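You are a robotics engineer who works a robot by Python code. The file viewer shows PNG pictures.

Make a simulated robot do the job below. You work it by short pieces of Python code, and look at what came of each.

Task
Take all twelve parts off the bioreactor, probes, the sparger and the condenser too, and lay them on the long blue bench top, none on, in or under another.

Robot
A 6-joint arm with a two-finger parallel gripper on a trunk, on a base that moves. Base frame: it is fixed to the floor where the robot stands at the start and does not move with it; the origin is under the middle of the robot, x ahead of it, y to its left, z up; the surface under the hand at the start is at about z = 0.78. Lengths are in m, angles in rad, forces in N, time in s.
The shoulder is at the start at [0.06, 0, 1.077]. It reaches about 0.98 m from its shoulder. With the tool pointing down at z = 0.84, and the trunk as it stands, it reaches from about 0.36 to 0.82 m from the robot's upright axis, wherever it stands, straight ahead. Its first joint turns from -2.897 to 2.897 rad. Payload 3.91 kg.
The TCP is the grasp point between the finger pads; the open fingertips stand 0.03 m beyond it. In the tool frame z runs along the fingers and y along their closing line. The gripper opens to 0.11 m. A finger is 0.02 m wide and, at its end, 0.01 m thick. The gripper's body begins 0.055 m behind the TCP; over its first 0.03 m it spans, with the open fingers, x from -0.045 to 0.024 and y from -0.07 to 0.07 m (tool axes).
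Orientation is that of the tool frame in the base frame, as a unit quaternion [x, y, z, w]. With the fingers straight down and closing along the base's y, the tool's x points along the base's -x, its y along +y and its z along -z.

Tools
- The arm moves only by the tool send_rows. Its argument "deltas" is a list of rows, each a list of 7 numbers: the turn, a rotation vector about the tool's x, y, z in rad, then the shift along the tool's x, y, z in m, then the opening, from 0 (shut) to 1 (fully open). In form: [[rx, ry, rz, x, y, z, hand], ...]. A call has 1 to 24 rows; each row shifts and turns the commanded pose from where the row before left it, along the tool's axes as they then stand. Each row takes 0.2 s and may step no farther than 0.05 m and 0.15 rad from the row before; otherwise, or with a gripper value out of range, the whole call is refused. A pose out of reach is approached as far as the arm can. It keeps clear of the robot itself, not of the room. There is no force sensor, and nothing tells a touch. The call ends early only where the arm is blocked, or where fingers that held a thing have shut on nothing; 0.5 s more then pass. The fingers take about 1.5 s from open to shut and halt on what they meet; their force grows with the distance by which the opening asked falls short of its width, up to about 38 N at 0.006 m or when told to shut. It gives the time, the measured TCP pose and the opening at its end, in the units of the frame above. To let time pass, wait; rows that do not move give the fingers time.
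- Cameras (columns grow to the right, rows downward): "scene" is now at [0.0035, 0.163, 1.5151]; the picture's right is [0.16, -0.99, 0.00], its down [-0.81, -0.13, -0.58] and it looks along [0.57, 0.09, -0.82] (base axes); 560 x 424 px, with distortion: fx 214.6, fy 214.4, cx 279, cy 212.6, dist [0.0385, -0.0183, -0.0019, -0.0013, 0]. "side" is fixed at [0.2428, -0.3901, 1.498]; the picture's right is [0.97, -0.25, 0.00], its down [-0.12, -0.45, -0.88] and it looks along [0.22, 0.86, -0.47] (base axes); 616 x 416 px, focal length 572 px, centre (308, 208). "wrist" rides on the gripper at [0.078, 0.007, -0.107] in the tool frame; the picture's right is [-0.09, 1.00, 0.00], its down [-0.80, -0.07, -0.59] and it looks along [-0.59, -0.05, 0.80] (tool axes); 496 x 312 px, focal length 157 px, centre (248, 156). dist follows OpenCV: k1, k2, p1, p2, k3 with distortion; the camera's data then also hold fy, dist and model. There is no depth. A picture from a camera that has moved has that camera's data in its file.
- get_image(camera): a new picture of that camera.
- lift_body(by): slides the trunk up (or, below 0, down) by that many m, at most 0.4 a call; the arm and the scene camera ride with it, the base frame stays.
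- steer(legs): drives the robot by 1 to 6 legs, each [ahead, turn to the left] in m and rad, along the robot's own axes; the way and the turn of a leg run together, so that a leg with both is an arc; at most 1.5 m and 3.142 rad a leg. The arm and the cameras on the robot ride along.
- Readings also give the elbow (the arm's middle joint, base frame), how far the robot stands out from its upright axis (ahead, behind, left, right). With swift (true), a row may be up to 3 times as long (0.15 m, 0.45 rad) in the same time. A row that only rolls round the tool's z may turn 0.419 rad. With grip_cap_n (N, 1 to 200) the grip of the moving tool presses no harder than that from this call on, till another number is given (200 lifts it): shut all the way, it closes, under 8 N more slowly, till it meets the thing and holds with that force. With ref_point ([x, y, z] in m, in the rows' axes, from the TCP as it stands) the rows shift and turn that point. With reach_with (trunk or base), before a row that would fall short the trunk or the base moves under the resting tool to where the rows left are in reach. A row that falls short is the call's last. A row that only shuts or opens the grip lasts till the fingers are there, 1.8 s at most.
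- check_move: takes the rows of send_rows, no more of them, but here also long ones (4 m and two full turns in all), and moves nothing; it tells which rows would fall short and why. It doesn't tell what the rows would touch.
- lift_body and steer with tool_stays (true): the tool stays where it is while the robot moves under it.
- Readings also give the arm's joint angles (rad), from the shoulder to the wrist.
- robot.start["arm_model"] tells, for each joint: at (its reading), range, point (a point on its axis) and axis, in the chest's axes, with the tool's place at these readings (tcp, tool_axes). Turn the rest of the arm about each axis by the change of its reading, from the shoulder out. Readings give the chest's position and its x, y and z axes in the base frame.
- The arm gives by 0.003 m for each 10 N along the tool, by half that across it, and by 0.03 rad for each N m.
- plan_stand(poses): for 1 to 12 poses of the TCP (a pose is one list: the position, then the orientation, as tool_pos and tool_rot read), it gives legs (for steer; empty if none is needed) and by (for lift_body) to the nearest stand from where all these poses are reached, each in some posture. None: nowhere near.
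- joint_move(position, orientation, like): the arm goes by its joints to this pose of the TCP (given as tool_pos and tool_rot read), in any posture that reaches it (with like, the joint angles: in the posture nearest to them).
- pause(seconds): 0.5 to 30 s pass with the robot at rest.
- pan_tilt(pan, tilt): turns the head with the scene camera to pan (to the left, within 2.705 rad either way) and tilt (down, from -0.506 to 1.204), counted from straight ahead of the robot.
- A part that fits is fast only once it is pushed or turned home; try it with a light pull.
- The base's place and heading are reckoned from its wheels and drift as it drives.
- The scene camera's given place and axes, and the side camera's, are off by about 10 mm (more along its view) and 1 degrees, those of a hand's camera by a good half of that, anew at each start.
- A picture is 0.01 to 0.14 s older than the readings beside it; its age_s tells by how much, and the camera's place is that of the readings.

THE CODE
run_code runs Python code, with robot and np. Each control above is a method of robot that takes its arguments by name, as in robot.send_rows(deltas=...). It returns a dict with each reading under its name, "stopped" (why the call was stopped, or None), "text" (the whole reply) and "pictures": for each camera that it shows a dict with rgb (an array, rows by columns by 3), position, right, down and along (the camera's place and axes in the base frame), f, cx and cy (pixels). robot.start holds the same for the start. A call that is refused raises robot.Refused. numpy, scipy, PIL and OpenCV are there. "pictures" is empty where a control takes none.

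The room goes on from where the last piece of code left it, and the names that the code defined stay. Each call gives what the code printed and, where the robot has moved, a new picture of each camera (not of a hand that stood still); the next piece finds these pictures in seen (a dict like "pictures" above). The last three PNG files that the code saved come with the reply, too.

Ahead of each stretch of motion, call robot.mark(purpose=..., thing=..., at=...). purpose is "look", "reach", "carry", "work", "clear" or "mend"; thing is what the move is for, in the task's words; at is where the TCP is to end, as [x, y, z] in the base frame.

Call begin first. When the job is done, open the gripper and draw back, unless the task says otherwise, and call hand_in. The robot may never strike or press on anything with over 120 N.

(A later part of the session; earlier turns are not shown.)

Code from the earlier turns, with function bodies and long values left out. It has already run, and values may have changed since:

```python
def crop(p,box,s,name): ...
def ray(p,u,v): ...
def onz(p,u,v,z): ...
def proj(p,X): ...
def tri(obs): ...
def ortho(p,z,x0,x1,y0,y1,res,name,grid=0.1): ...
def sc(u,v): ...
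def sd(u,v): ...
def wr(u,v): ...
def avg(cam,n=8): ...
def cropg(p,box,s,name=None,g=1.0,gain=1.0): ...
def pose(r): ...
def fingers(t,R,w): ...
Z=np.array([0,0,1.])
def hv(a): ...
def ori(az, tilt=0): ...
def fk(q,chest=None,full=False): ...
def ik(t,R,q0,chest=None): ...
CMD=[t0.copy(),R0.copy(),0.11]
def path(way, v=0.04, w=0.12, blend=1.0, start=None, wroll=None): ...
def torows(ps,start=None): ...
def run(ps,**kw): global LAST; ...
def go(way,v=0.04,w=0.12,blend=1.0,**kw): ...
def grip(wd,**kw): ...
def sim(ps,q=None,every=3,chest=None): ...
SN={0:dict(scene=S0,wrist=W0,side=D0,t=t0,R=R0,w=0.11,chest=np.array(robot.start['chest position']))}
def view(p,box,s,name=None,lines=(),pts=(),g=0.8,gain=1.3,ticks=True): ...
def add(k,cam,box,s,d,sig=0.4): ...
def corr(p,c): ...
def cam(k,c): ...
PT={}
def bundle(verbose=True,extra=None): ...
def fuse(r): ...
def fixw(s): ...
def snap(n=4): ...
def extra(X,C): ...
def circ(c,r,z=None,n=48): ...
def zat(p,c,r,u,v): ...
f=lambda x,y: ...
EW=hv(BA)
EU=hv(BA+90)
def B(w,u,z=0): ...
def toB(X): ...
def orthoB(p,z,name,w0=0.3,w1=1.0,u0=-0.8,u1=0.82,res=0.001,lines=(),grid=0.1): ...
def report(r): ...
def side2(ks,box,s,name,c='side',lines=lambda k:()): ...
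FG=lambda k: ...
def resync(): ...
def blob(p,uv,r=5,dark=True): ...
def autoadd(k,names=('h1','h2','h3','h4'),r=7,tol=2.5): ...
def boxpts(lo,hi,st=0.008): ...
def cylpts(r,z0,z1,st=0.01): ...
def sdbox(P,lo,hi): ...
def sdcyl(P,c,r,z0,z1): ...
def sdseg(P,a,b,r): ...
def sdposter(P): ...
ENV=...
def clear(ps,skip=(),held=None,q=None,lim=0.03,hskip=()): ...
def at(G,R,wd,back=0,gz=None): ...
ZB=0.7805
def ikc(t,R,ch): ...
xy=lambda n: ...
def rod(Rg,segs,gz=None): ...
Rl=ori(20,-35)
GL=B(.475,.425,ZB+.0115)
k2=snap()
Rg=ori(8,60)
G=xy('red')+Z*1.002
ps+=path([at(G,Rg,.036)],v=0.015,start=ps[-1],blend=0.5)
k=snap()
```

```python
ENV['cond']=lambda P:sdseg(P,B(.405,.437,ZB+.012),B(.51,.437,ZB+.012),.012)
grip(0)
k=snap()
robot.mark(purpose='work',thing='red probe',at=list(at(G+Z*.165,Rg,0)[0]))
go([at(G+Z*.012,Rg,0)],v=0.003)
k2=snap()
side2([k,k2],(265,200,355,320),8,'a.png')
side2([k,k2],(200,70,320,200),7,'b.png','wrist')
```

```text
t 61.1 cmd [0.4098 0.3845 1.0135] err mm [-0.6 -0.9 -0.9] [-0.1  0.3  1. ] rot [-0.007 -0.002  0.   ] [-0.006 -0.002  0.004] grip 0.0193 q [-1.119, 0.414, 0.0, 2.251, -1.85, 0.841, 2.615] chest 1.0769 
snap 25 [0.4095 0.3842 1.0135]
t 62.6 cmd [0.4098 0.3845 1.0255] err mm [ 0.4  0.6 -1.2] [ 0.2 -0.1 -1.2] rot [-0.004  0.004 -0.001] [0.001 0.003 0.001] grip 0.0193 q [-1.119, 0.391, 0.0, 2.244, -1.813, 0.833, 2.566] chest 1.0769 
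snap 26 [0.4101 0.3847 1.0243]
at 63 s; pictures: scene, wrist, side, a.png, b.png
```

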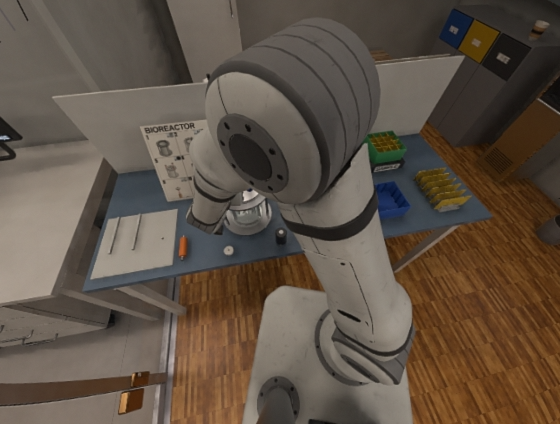

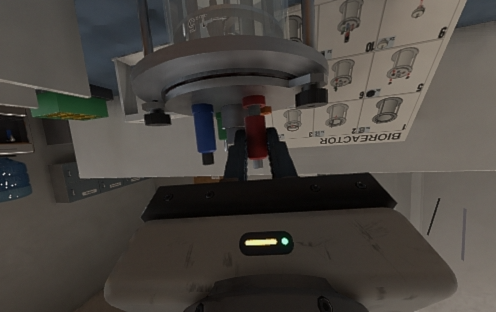

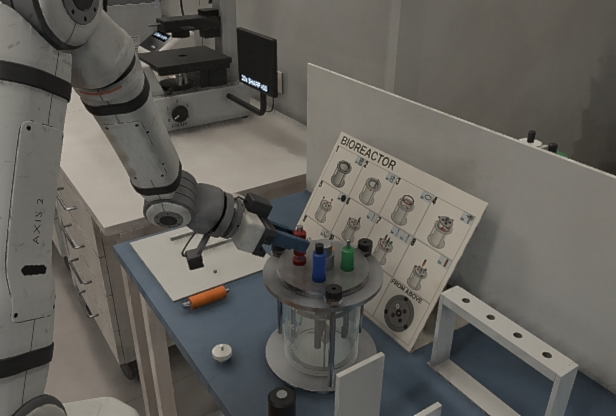

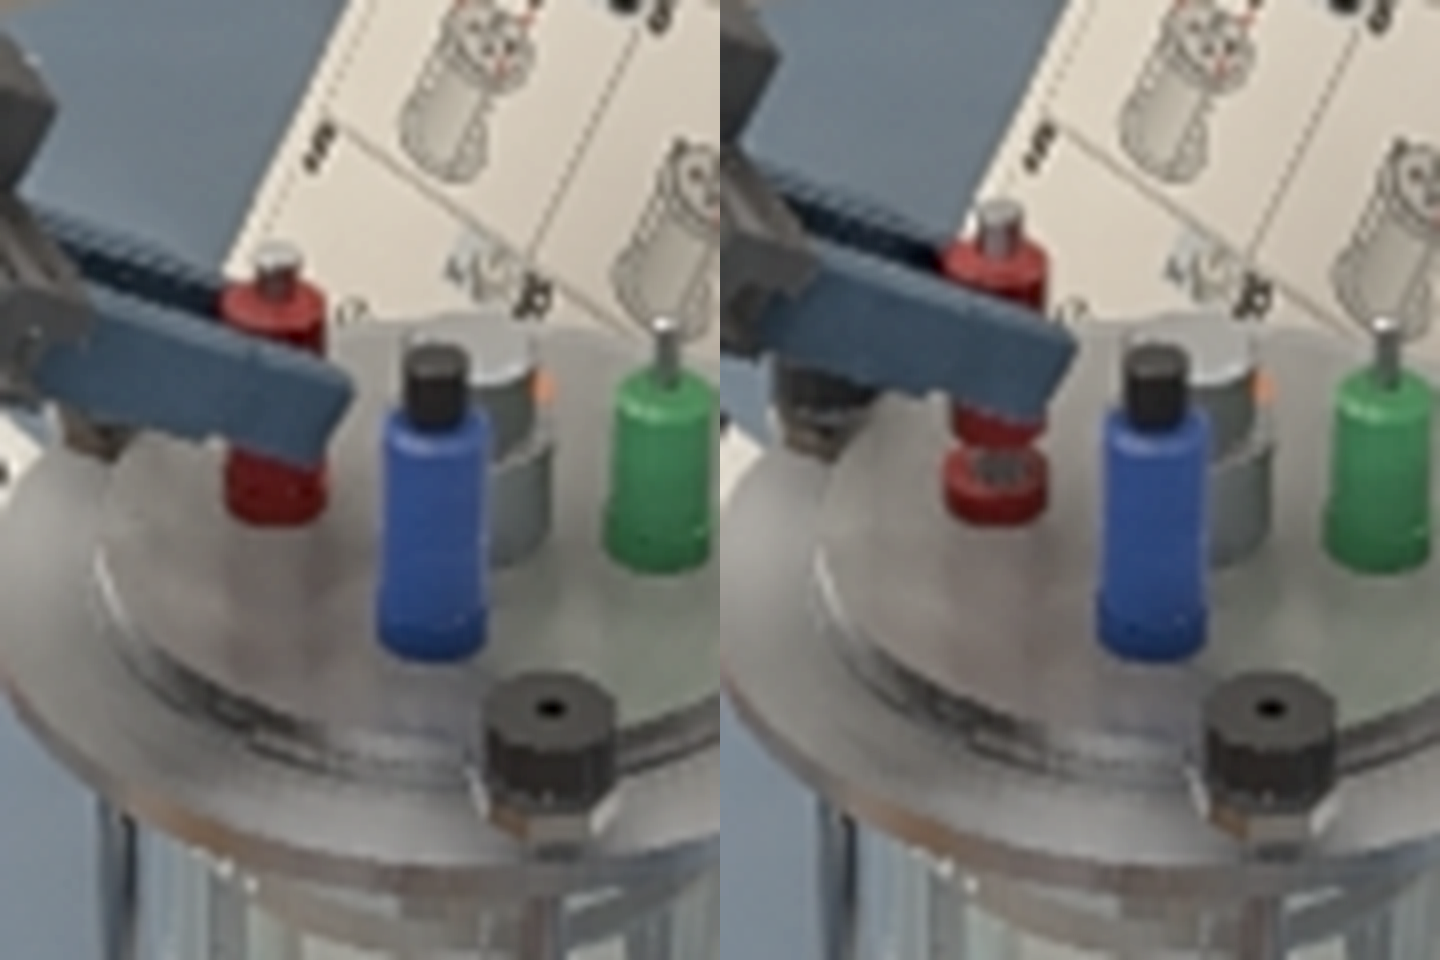

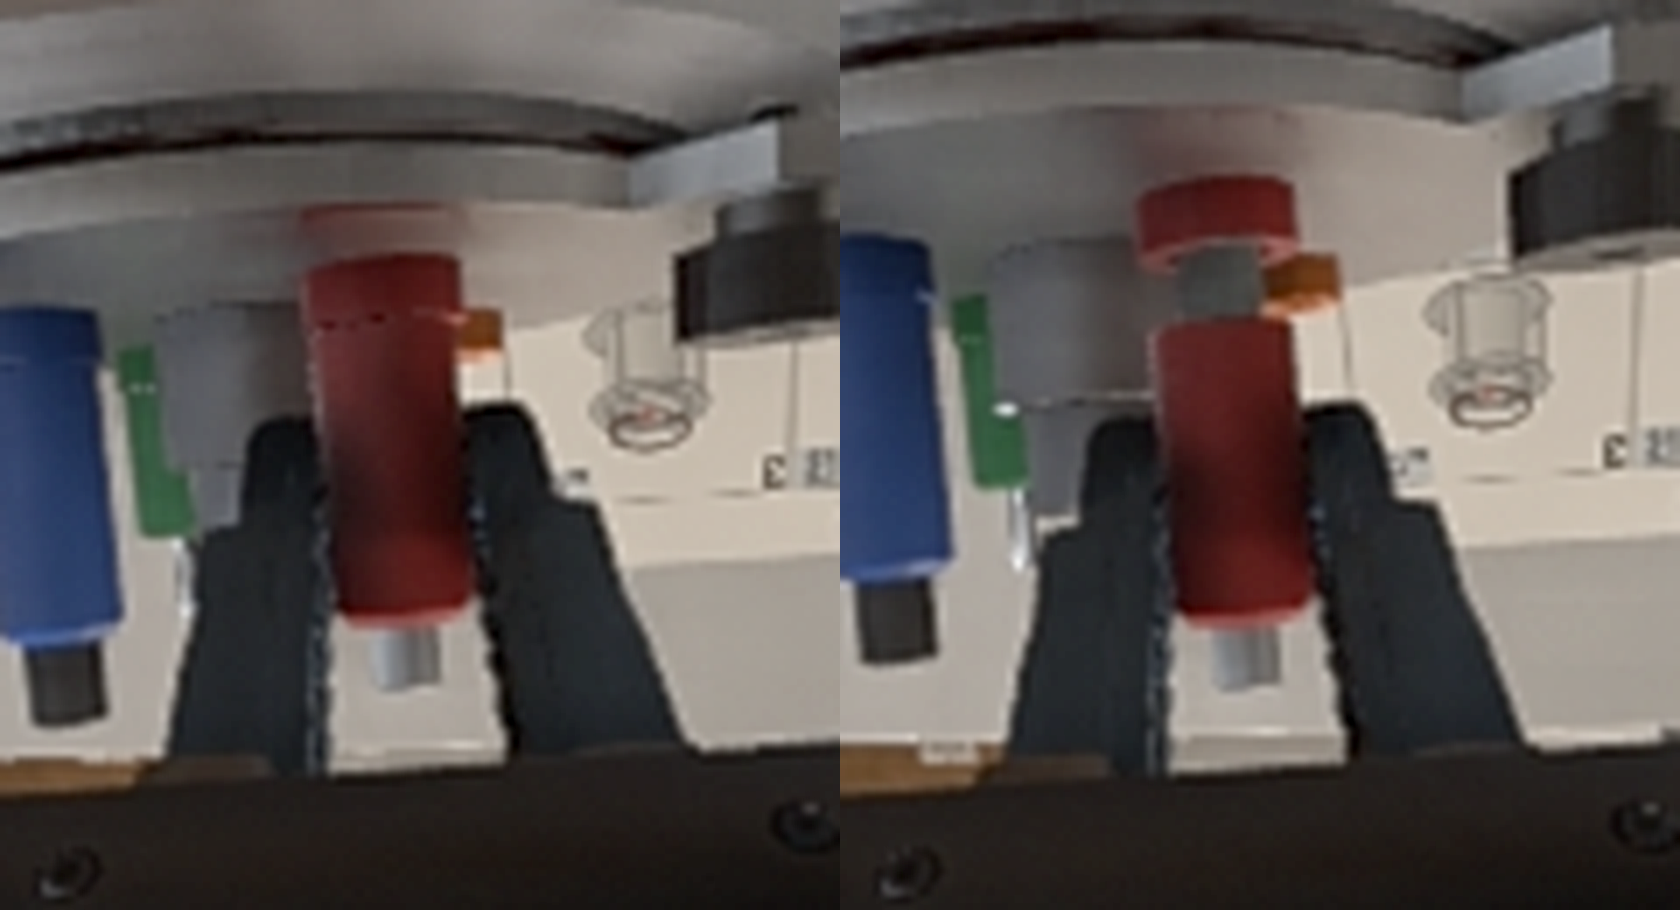

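```python
def headpos(col):
    a=robot.get_image(camera='wrist')['pictures']['wrist']['rgb'].astype(float)[108:172,251:262]
    o=[i for i in range(3) if i!=col]; m=(a[...,col]>1.45*a[...,o].max(-1))&(a[...,col]>12)
    rows=np.where(m.sum(1)>=4)[0]; return rows.min()+108,rows.max()+108
def draw(G,Rg,zs,col,v=0.004):
    h0=headpos(col); print('head',h0)
    for z in zs:
        go([at(G+Z*z,Rg,0)],v=v,blend=0.7); h=headpos(col); print('head',h)
        if abs(h[1]-h0[1])>2: raise RuntimeError('slip')
ps=path([at(G+Z*.175,Rg,0)]); print(robot.check_move(deltas=torows(ps))['text'])
draw(G,Rg,[.085,.165],0)
k=snap()
view(cam(k,'side'),(200,90,390,300),5,'a.png')
view(cam(k,'wrist'),(170,0,340,200),6,'b.png')
```

```text
every row is in reach
head (np.int64(115), np.int64(159))
t 66.7 cmd [0.4098 0.3845 1.0985] err mm [0.3 0.3 2.3] [-0.9  0.2  3.3] rot [-0.001 -0.003  0.002] [-0.003 -0.003  0.003] grip 0.0193 q [-1.122, 0.229, 0.0, 2.197, -1.625, 0.806, 2.29] chest 1.077 
head (np.int64(115), np.int64(159))
t 71.5 cmd [0.4098 0.3845 1.1785] err mm [0.2 0.6 1.1] [0.1 0.5 0.6] rot [-0.003  0.001  0.   ] [-0.002  0.003  0.   ] grip 0.0193 q [-1.119, 0.105, 0.0, 2.1, -1.408, 0.813, 1.977] chest 1.0769 
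head (np.int64(115), np.int64(159))
snap 27 [0.41   0.385  1.1794]
at 71 s; pictures: scene, wrist, side, a.png, b.png
```

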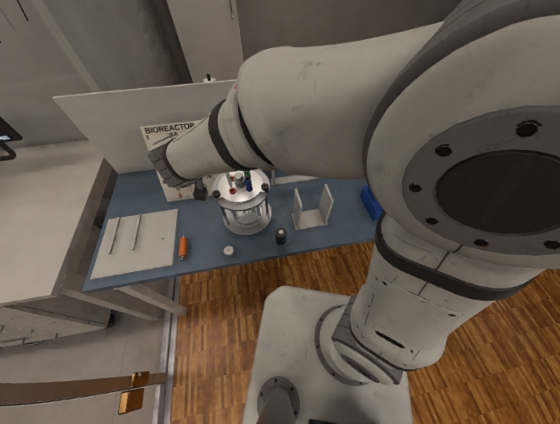

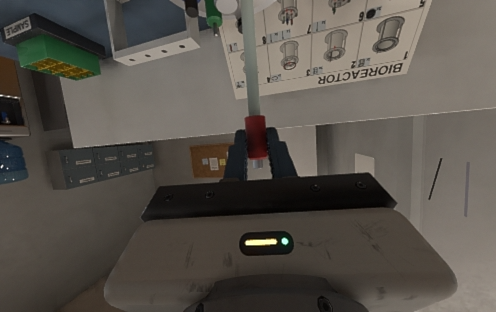

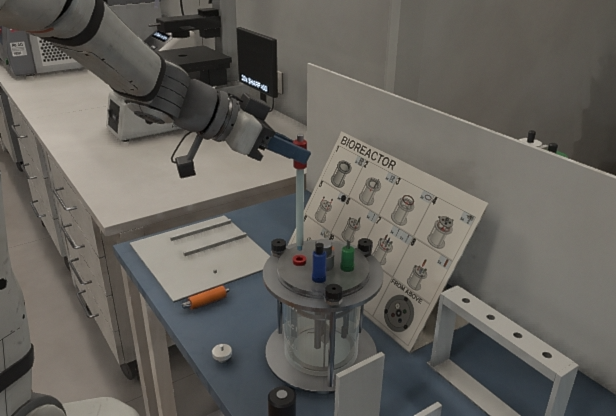

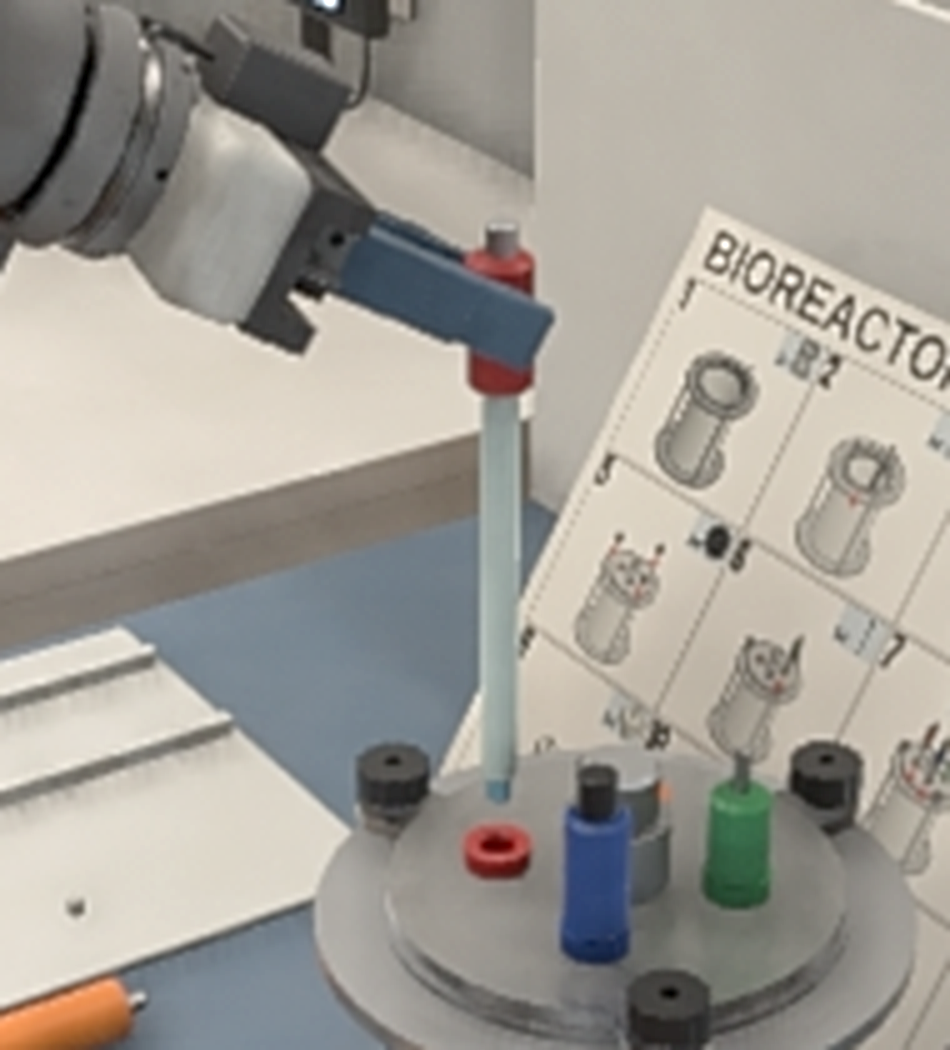

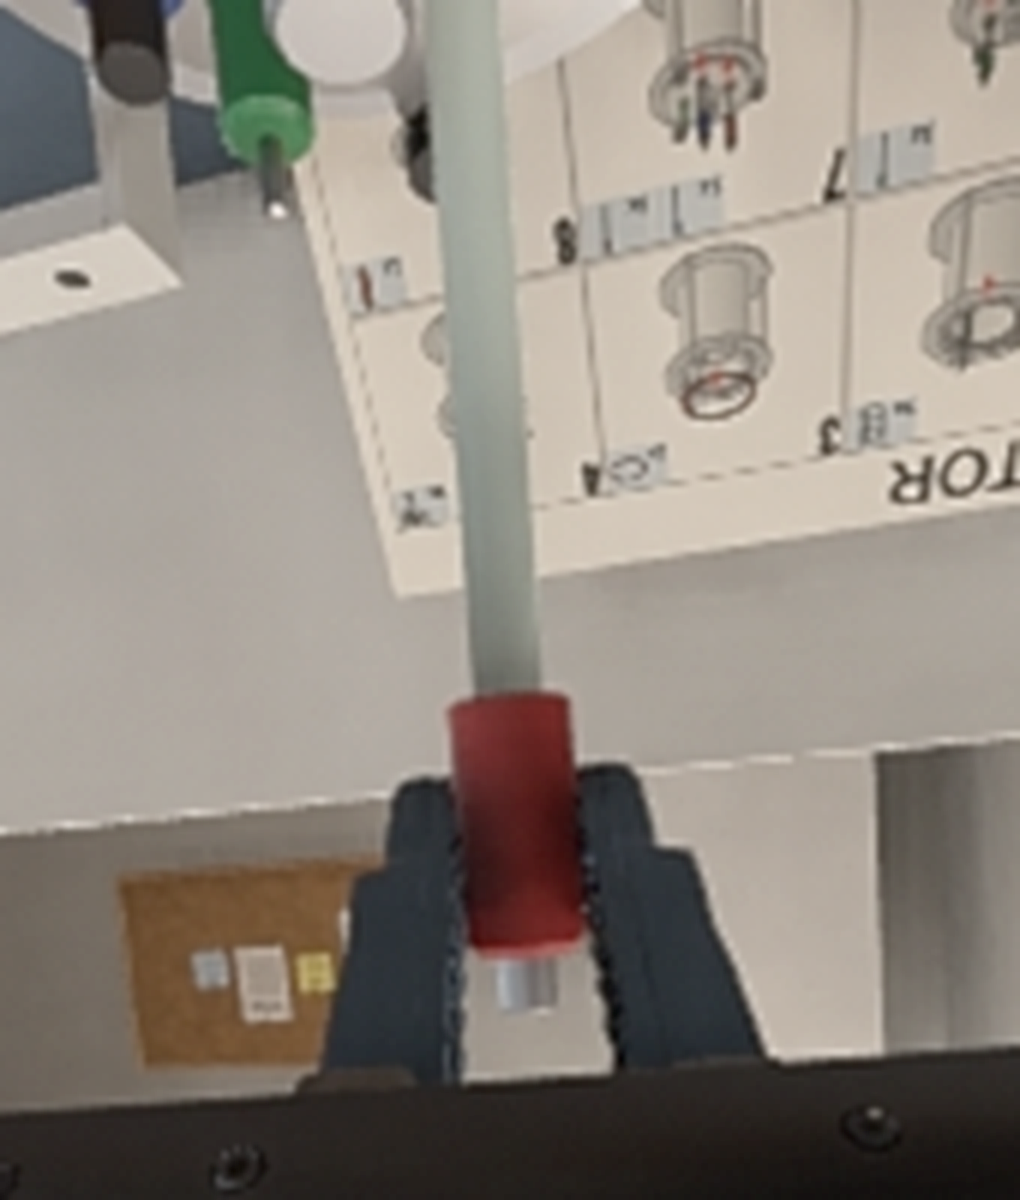

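```python
print(zat(cam(k,'side'),PT['red'],0.002,200+498/5,90+803/5))
del ENV['red']
ENV['bluebox']=lambda P:sdbox(P,[.436,-.445,.78],[.573,-.303,.849])
held=rod(Rg,[(.0095,-.023,.019),(.006,-.16,-.023),(.004,-.171,-.16),(.005,.019,.03)])
Rl=ori(12,-29); GL=B(.605,-.282,ZB+.0103)
ps=path([at(B(.54,.20,1.19),ori(8,42),0),at(B(.57,0.0,1.16),ori(10,5),0),at(B(.595,-.22,1.05),ori(12,-22),0),at(GL+Z*.13+EU*.015,Rl,0),at(GL+Z*.014,Rl,0)],v=0.035,w=0.1)
ps+=path([at(GL,Rl,0)],v=0.005,start=ps[-1],blend=0.5)
sim(ps); clear(ps,held=held); print(len(ps),robot.check_move(deltas=torows(ps[:24]))['text'])
for g,az in ((B(.585,-.232,ZB+.0103),15),(B(.565,-.18,ZB+.0103),18)): clear([at(g+Z*z,ori(az,-29),.032) for z in (0,.03,.06,.1,.15)],held=held)
```

```text
0.996
0 [0.411 0.383 1.181] [-1.11  0.1   0.    2.09 -1.37  0.8   1.93] dq 0.04 
3 [0.424 0.369 1.203] [-1.    0.07  0.    1.94 -0.84  0.78  1.37] dq 0.20 
6 [0.468 0.3   1.197] [-0.74  0.07  0.    1.85 -0.34  0.85  0.76] dq 0.20 
9 [0.517 0.221 1.186] [-0.47  0.18  0.    1.7  -0.06  1.09  0.33] dq 0.12 
12 [0.563 0.142 1.152] [-0.28  0.34  0.    1.56  0.    1.28  0.09] dq 0.07 
15 [0.607 0.063 1.107] [-0.12  0.54  0.    1.39 -0.02  1.45 -0.07] dq 0.07 
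18 [ 0.647 -0.005  1.052] [-0.02  0.77  0.    1.16 -0.07  1.6  -0.18] dq 0.07 
21 [ 0.667 -0.035  0.958] [ 0.02  0.98  0.    1.05 -0.11  1.59 -0.21] dq 0.07 
24 [ 0.674 -0.051  0.858] [ 0.04  1.15  0.    0.99 -0.12  1.49 -0.21] dq 0.06 
27 [ 0.676 -0.055  0.823] [ 0.05  1.22  0.    0.96 -0.12  1.46 -0.21] dq 0.00 
30 [ 0.676 -0.055  0.811] [ 0.05  1.24  0.    0.95 -0.12  1.45 -0.21] dq 0.00 
clearances: fing-bench -1mm@30, held-bench 0mm@30, held-bluebox 17mm@28, fing-bluebox 17mm@26, held-hub 22mm@0, held-plate 26mm@0
31 every row is in reach
clearances: fing-bench -1mm@0, held-bench 0mm@0, body-rack 14mm@0, wrist-rack 20mm@0
clearances: wrist-rack -4mm@0, fing-bench -1mm@0, held-bench 0mm@0, fore-rack 2mm@0
at 71 s; pictures: scene, wrist, side
```

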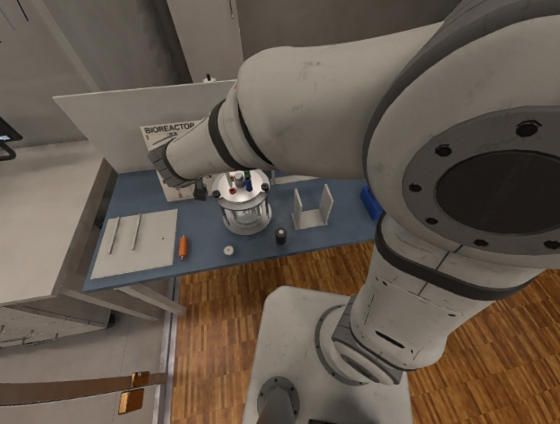

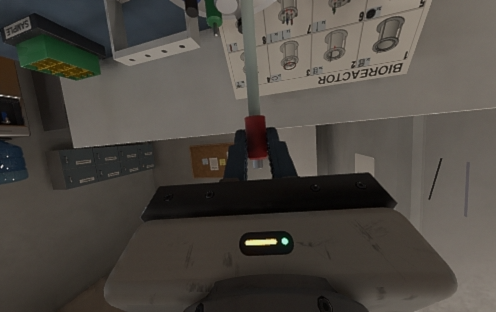

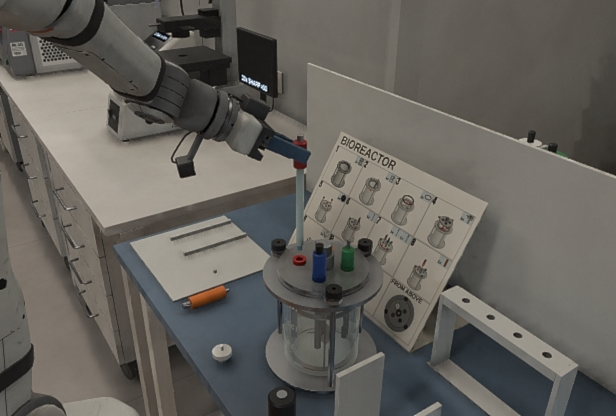

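```python
GL=B(.605,-.284,ZB+.0105)
ps=path([at(B(.54,.20,1.19),ori(8,42),0),at(B(.57,0.0,1.16),ori(10,5),0),at(B(.595,-.22,1.05),ori(12,-22),0),at(GL+Z*.13+EU*.015,Rl,0),at(GL+Z*.02,Rl,0)],v=0.04,w=0.115)
print(len(ps))
robot.mark(purpose='carry',thing='red probe',at=list(at(GL,Rl,0)[0]))
run(ps)
k2=snap()
side2([k,k2],(170,0,340,200),5,'b.png','wrist')
orthoB(cam(k2,'wrist'),ZB,'a.png',.3,.8,-.55,.1)
```

```text
23
t 76.4 cmd [ 0.6767 -0.0565  0.8311] err mm [0.1 1.8 1.7] [1.1 1.2 2.5] rot [-0.001 -0.004 -0.004] [-0.002 -0.005 -0.002] grip 0.0193 q [0.049, 1.199, 0.0, 0.96, -0.122, 1.471, -0.218] chest 1.0769 
snap 28 [ 0.6773 -0.055   0.8332]
at 76 s; pictures: scene, wrist, side, b.png, a.png
```

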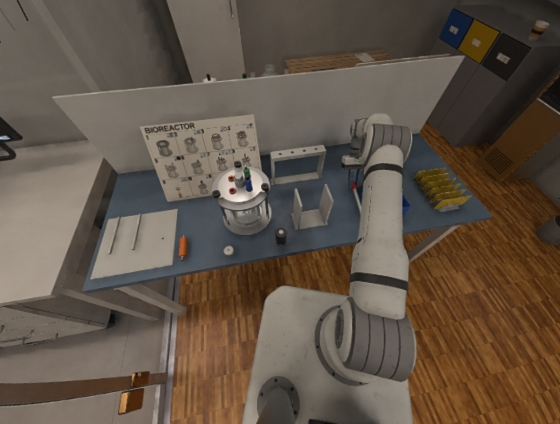

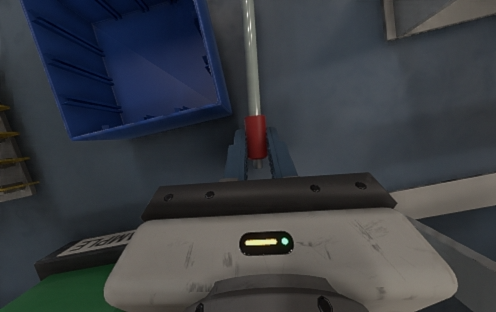

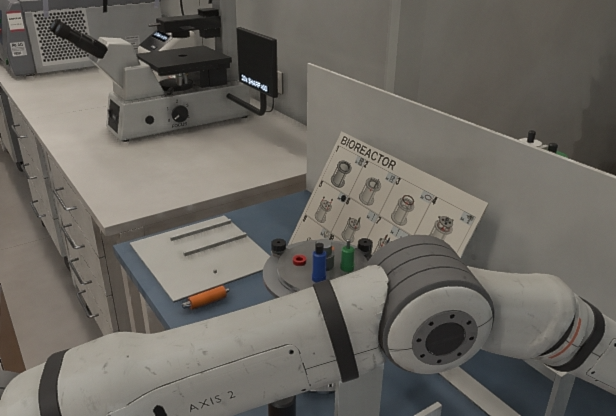

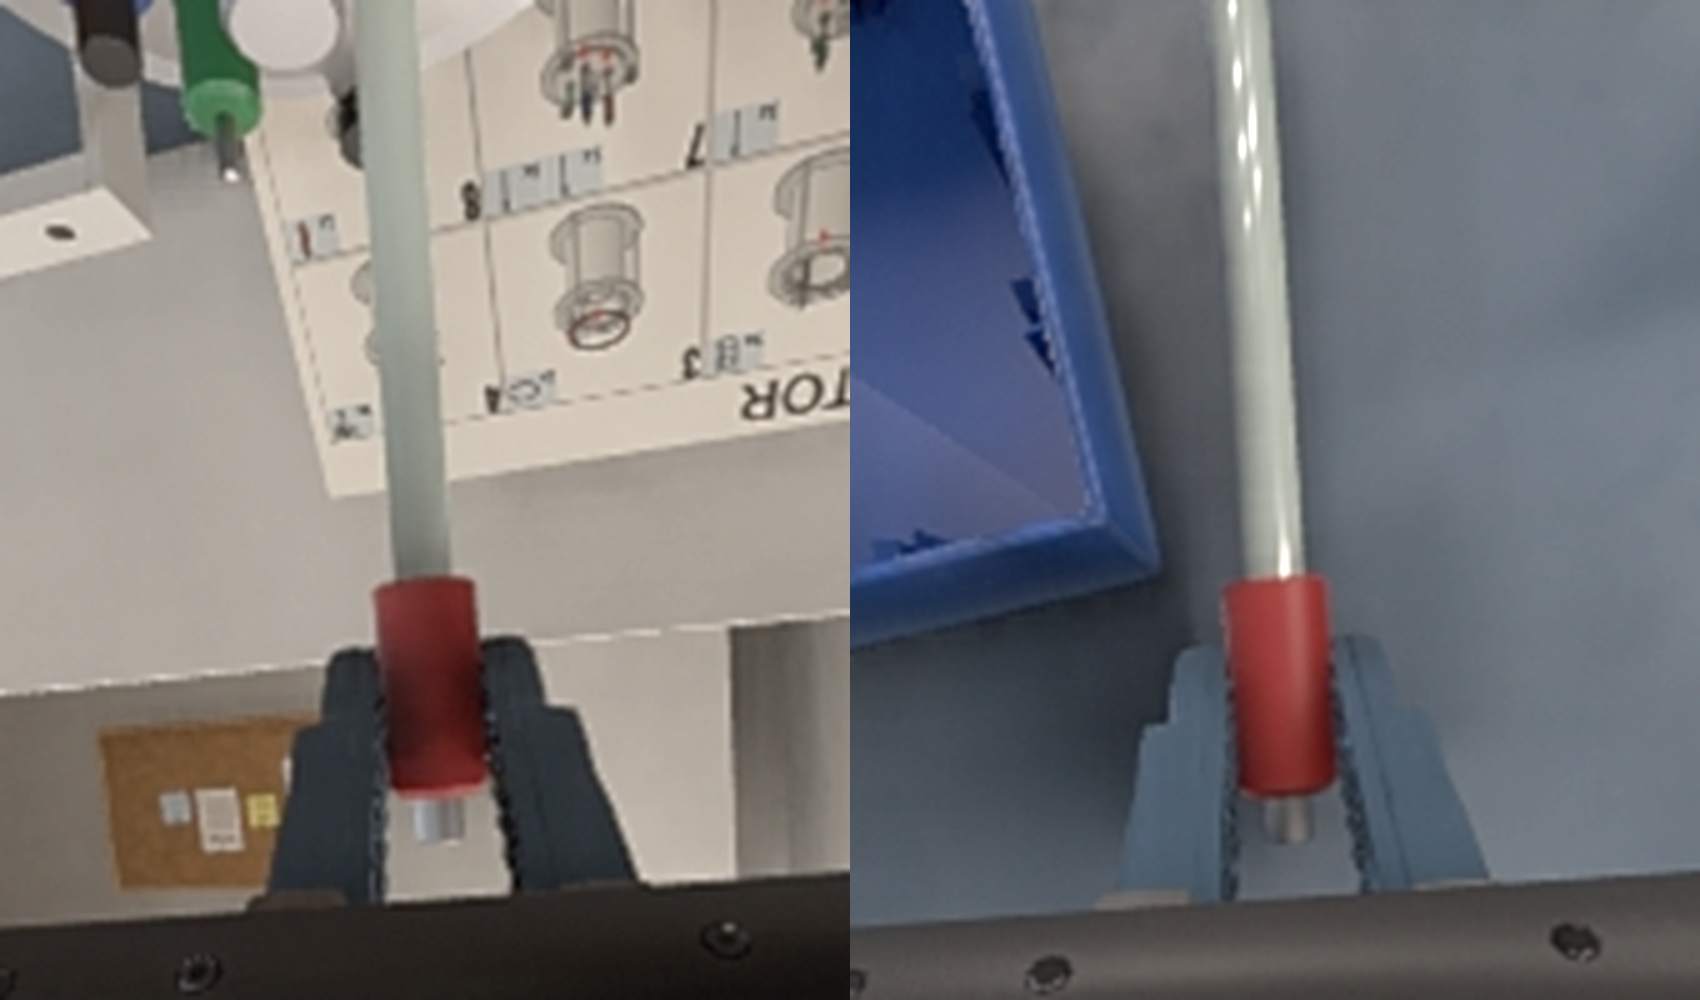

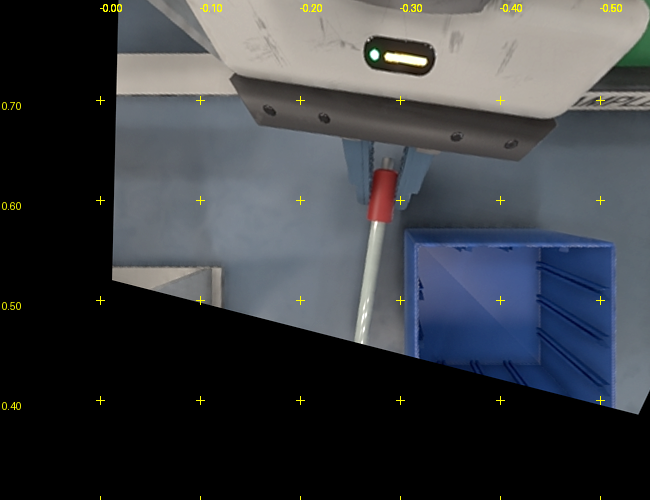

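```python
go([at(GL-Z*.001,Rl,0)],v=0.006,blend=0.7)
k=snap()
robot.mark(purpose='clear',thing='red probe',at=list(at(GL+Z*.06,Rl,0)[0]))
grip(0.032)
k2=snap()
side2([k,k2],(170,0,340,200),5,'b.png','wrist')
```

```text
t 77.8 cmd [ 0.6767 -0.0565  0.8101] err mm [-0.6 -0.   1. ] [-0.6  1.4  2.7] rot [-0.001 -0.004 -0.002] [-0.002 -0.004 -0.004] grip 0.0193 q [0.049, 1.23, 0.0, 0.956, -0.122, 1.445, -0.216] chest 1.0769 
snap 29 [ 0.6761 -0.0558  0.812 ]
t 78.4 cmd [ 0.6767 -0.0565  0.8101] err mm [-0.4  0.1  0.9] [-0.7  1.4  1.7] rot [-0.001 -0.004 -0.004] [-0.003 -0.003 -0.004] grip 0.0324 q [0.049, 1.232, 0.0, 0.955, -0.122, 1.445, -0.216] chest 1.0769 
snap 30 [ 0.6761 -0.0557  0.8114]
at 78 s; pictures: scene, wrist, side, b.png
```

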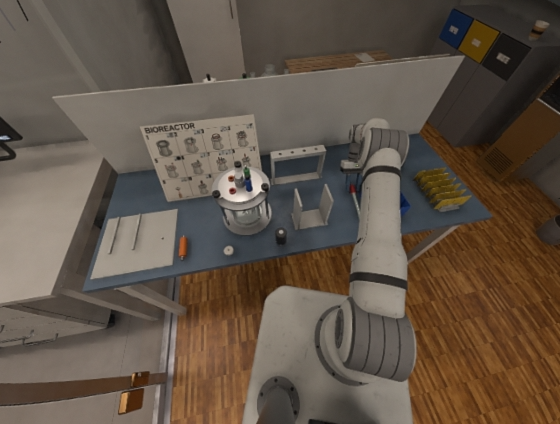

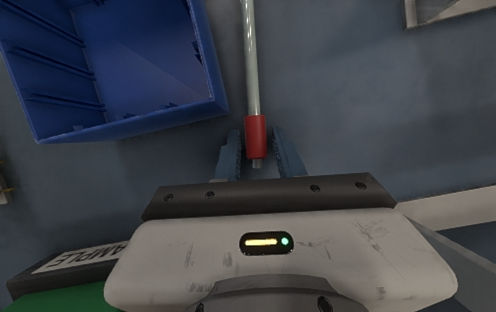

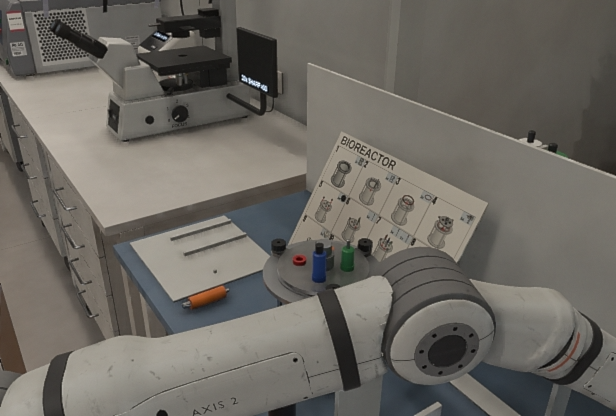

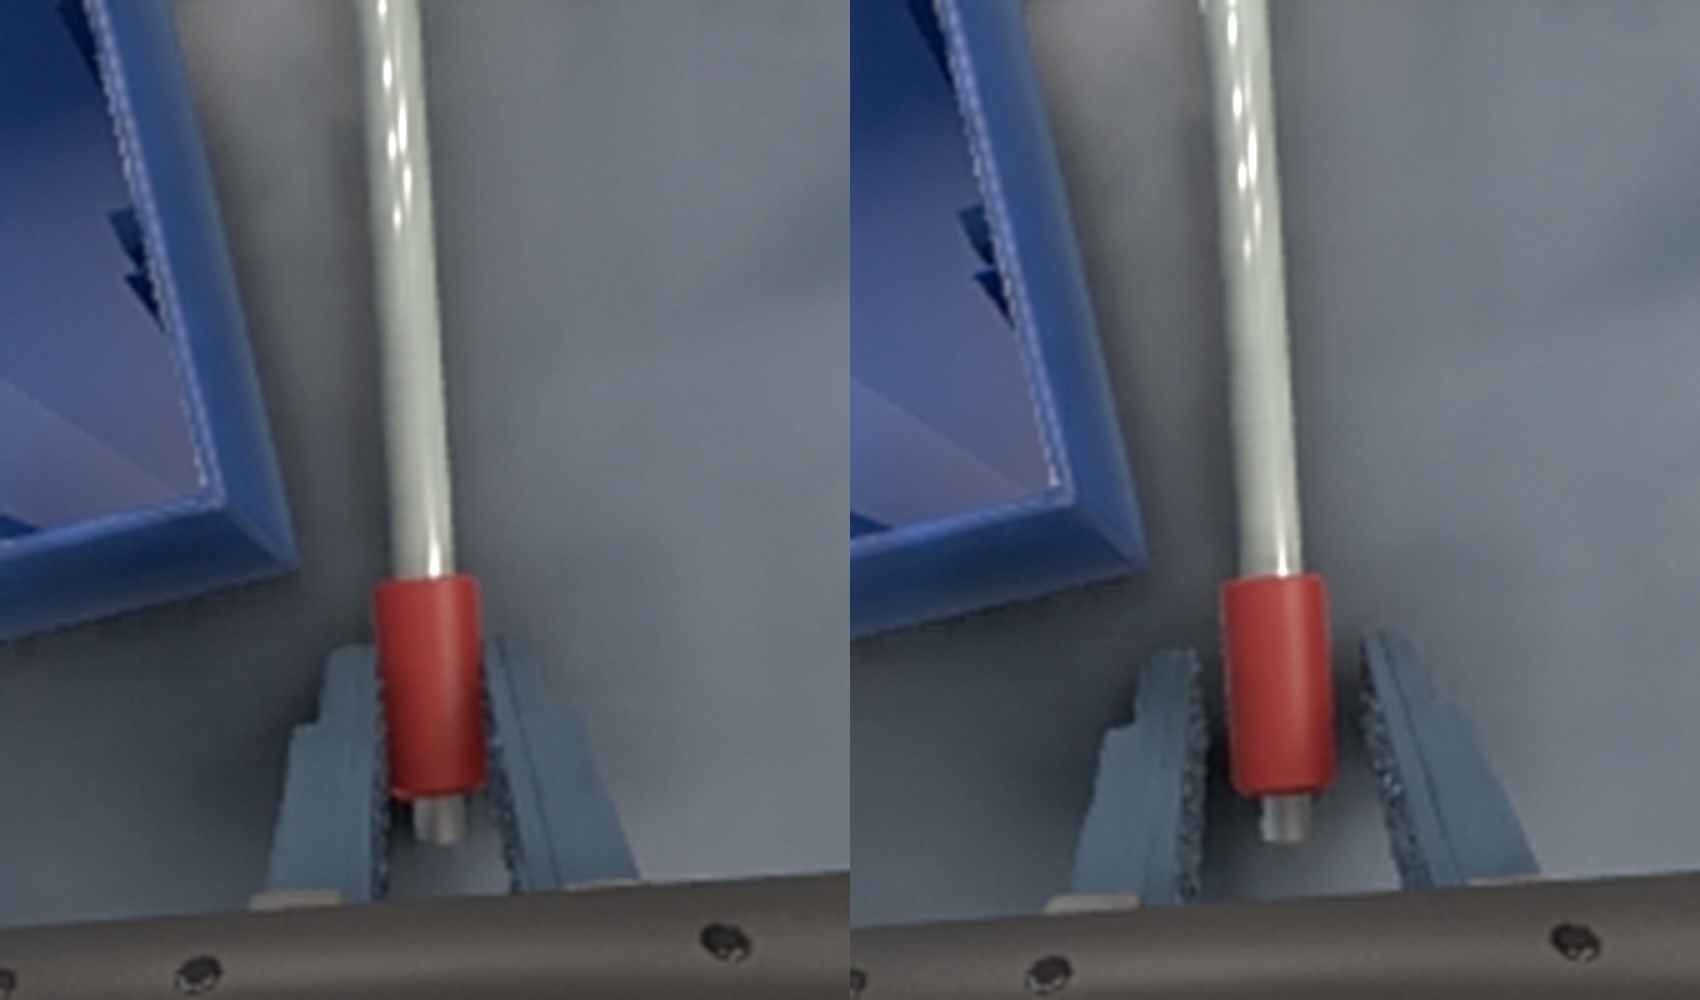

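```python
def lying(name,g,az,L=.172,up=.033):
    ENV[name]=lambda P:np.minimum(sdseg(P,g-hv(az)*L-Z*.004,g+hv(az)*up,.006),sdseg(P,g-hv(az)*.018,g+hv(az)*.015,.0095))
lying('red',GL,12); GL0,Rl0=GL,Rl
for az in (85,95):
    Rg=ori(az,65); G=xy('blue')+Z*1.002
    ps=path([at(GL0+Z*.04,Rl0,.032),at(GL0+Z*.13+EU*.015-EW*.01,Rl0,.033),at(B(.55,-.14,1.05),ori(45,5),.036),at(G+Z*.03,ori(az-8,52),.036,.085),at(G+Z*.004,Rg,.036,.05),at(G,Rg,.036,.035)],w=0.115)
    print(len(ps)); ps2=path([at(G,Rg,.036)],v=0.015,start=ps[-1],blend=0.5)
    sim(ps+ps2,every=4); clear(ps+ps2)
```

```text
24
0 [ 0.677 -0.056  0.82 ] [ 0.05  1.22  0.    0.95 -0.12  1.46 -0.21] dq 0.01 
4 [ 0.653 -0.036  0.952] [ 0.02  0.92  0.    1.17 -0.11  1.49 -0.25] dq 0.10 
8 [0.599 0.02  1.026] [-0.05  0.53  0.    1.62 -0.03  1.11 -0.52] dq 0.09 
12 [0.541 0.088 1.077] [-0.11  0.25  0.    1.93  0.23  0.84 -0.91] dq 0.12 
16 [0.48  0.179 1.089] [-0.18  0.11  0.    2.17  0.85  0.71 -1.56] dq 0.18 
20 [0.435 0.257 1.078] [-0.26  0.17  0.    2.33  1.5   0.86 -2.34] dq 0.21 
24 [0.445 0.287 1.024] [-0.27  0.4   0.    2.3   1.7   1.03 -2.66] dq 0.01 
27 [0.447 0.314 1.012] [-0.34  0.45  0.    2.27  1.77  1.   -2.69] dq 0.01 
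clearances: fing-red 7mm@0, fing-blue 8mm@26, fing-bench 9mm@0, fing-hub 13mm@27, cam-cradleL 14mm@27, fing-bluebox 15mm@1, fing-green 17mm@27, fing-plate 18mm@27, fing-nR 19mm@25, fing-flange 28mm@27, fing-stand 30mm@27
25
0 [ 0.677 -0.056  0.82 ] [ 0.05  1.22  0.    0.95 -0.12  1.46 -0.21] dq 0.01 
4 [ 0.653 -0.037  0.952] [ 0.02  0.92  0.    1.17 -0.11  1.49 -0.25] dq 0.10 
8 [0.599 0.019 1.025] [-0.05  0.54  0.    1.62 -0.03  1.11 -0.52] dq 0.09 
12 [0.546 0.084 1.077] [-0.1   0.26  0.    1.9   0.22  0.87 -0.91] dq 0.13 
16 [0.497 0.164 1.087] [-0.15  0.17  0.    2.09  0.74  0.8  -1.53] dq 0.16 
20 [0.45  0.243 1.093] [-0.22  0.18  0.    2.2   1.22  0.92 -2.15] dq 0.15 
24 [0.454 0.282 1.027] [-0.23  0.46  0.    2.18  1.47  1.12 -2.58] dq 0.02 
28 [0.451 0.314 1.012] [-0.31  0.5   0.    2.17  1.55  1.09 -2.61] dq 0.01 
clearances: fing-red 7mm@0, fing-blue 8mm@27, fing-bench 8mm@0, fing-hub 10mm@28, cam-cradleL 13mm@28, fing-bluebox 15mm@1, fing-green 17mm@28, fing-plate 18mm@28, fing-nR 21mm@24, fing-flange 28mm@28, body-nR 30mm@28, fing-stand 30mm@28
at 78 s; pictures: none, as the robot has not moved
```

```python
def boxlines(lo,hi,t,R):
    import itertools
    V=np.array(list(itertools.product(*zip(lo,hi)))); return [np.array([a,b])@R.T+t for i,a in enumerate(V) for b in V[i+1:] if (a!=b).sum()==1]
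HL=lambda k:boxlines([.06,-.022,-.15],[.11,.025,-.10],SN[k]['t'],SN[k]['R'])+boxlines([-.047,-.06,-.108],[.025,.06,-.055],SN[k]['t'],SN[k]['R'])+[circ([0,0,0],r,z)@SN[k]['R'].T+SN[k]['t'] for r,z in((.046,-.155),(.058,-.205))]
view(cam(24,'side'),(130,180,320,290),7,'a.png',HL(24))
view(cam(0,'side'),(310,0,540,240),5,'b.png',HL(0))
```

```text
at 78 s; pictures: a.png, b.png
```

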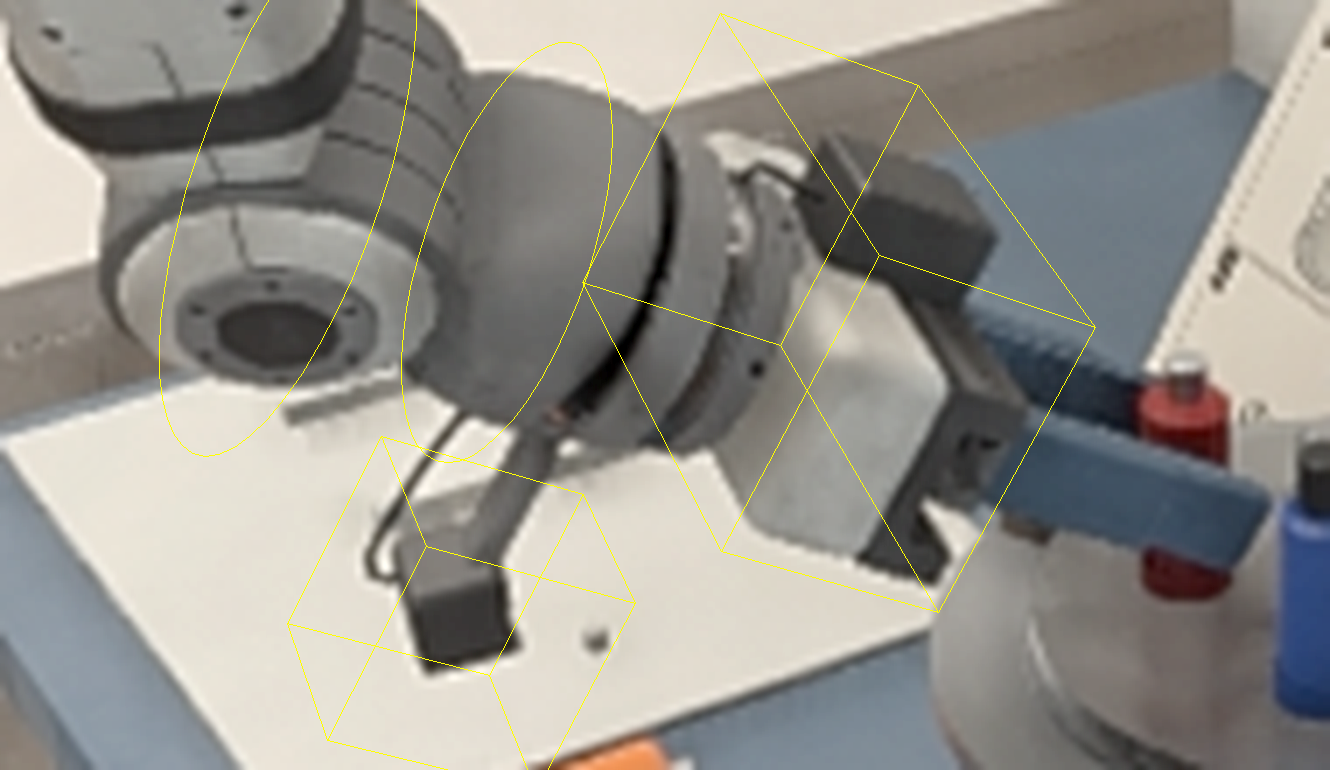

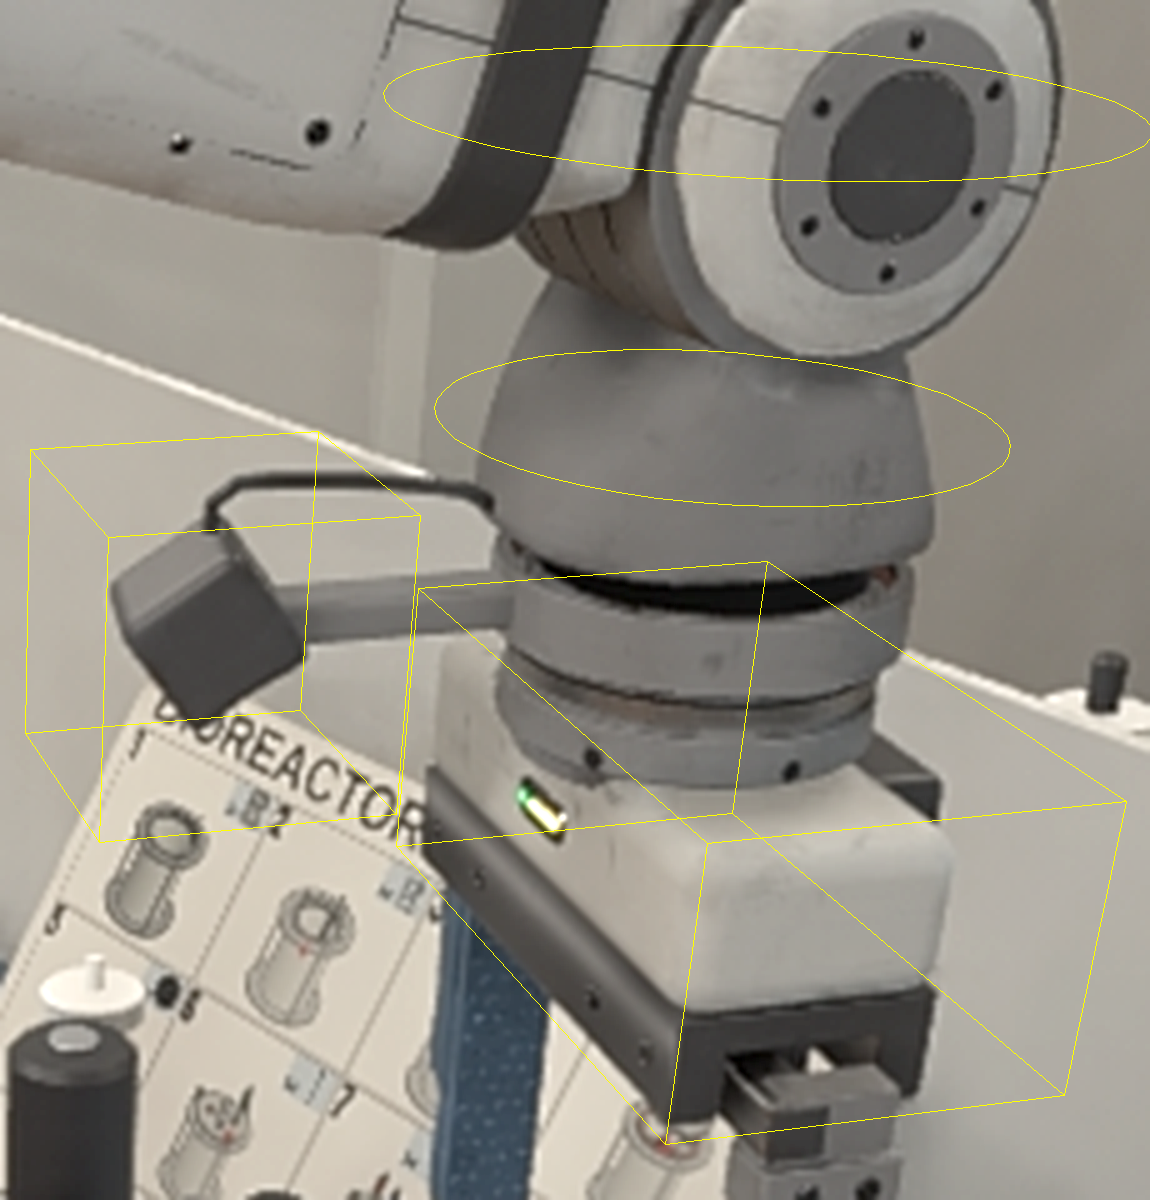

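```python
az=86; Rg=ori(az,65); G=xy('blue')+Z*1.002
ps=path([at(GL0+Z*.04,Rl0,.032),at(GL0+Z*.13+EU*.015-EW*.01,Rl0,.033),at(B(.55,-.14,1.05),ori(45,5),.036),at(G+Z*.03,ori(az-8,52),.036,.085),at(G+Z*.004,Rg,.036,.05),at(G,Rg,.036,.035)],w=0.118)
print(len(ps))
robot.mark(purpose='reach',thing='blue probe',at=list(at(G,Rg,0)[0]))
run(ps); k=snap()
e=SN[k]['t']-CMD[0]; print(e)
go([at(G-0.6*e,Rg,.036)],v=0.015,blend=0.5); G=G-0.6*e
k=snap()
view(cam(k,'wrist'),(170,30,340,200),7,'a.png',FG(k)+[circ(PT['blue'],.0095,z) for z in (.98,1.019)]+[circ(PT['green'],.0095,z) for z in (.98,1.009)])
```

```text
24
t 83.7 cmd [0.4456 0.2819 1.0265] err mm [0.5 0.3 0.5] [0.3 0.8 1. ] rot [-0.004 -0.003 -0.002] [-0.002 -0.001 -0.002] grip 0.0349 q [-0.255, 0.401, 0.0, 2.29, 1.658, 1.042, -2.644] chest 1.0769 
snap 31 [0.446  0.2825 1.0273]
[0.0004 0.0005 0.0008]
t 84.9 cmd [0.4476 0.3132 1.0113] err mm [-0.3  1.4 -0.3] [-0.9  1.  -0.6] rot [-0.002 -0.001 -0.002] [-0.002  0.001  0.001] grip 0.0349 q [-0.332, 0.456, 0.0, 2.264, 1.747, 1.012, -2.679] chest 1.0769 
snap 32 [0.447  0.3144 1.0108]
at 85 s; pictures: scene, wrist, side, a.png
```

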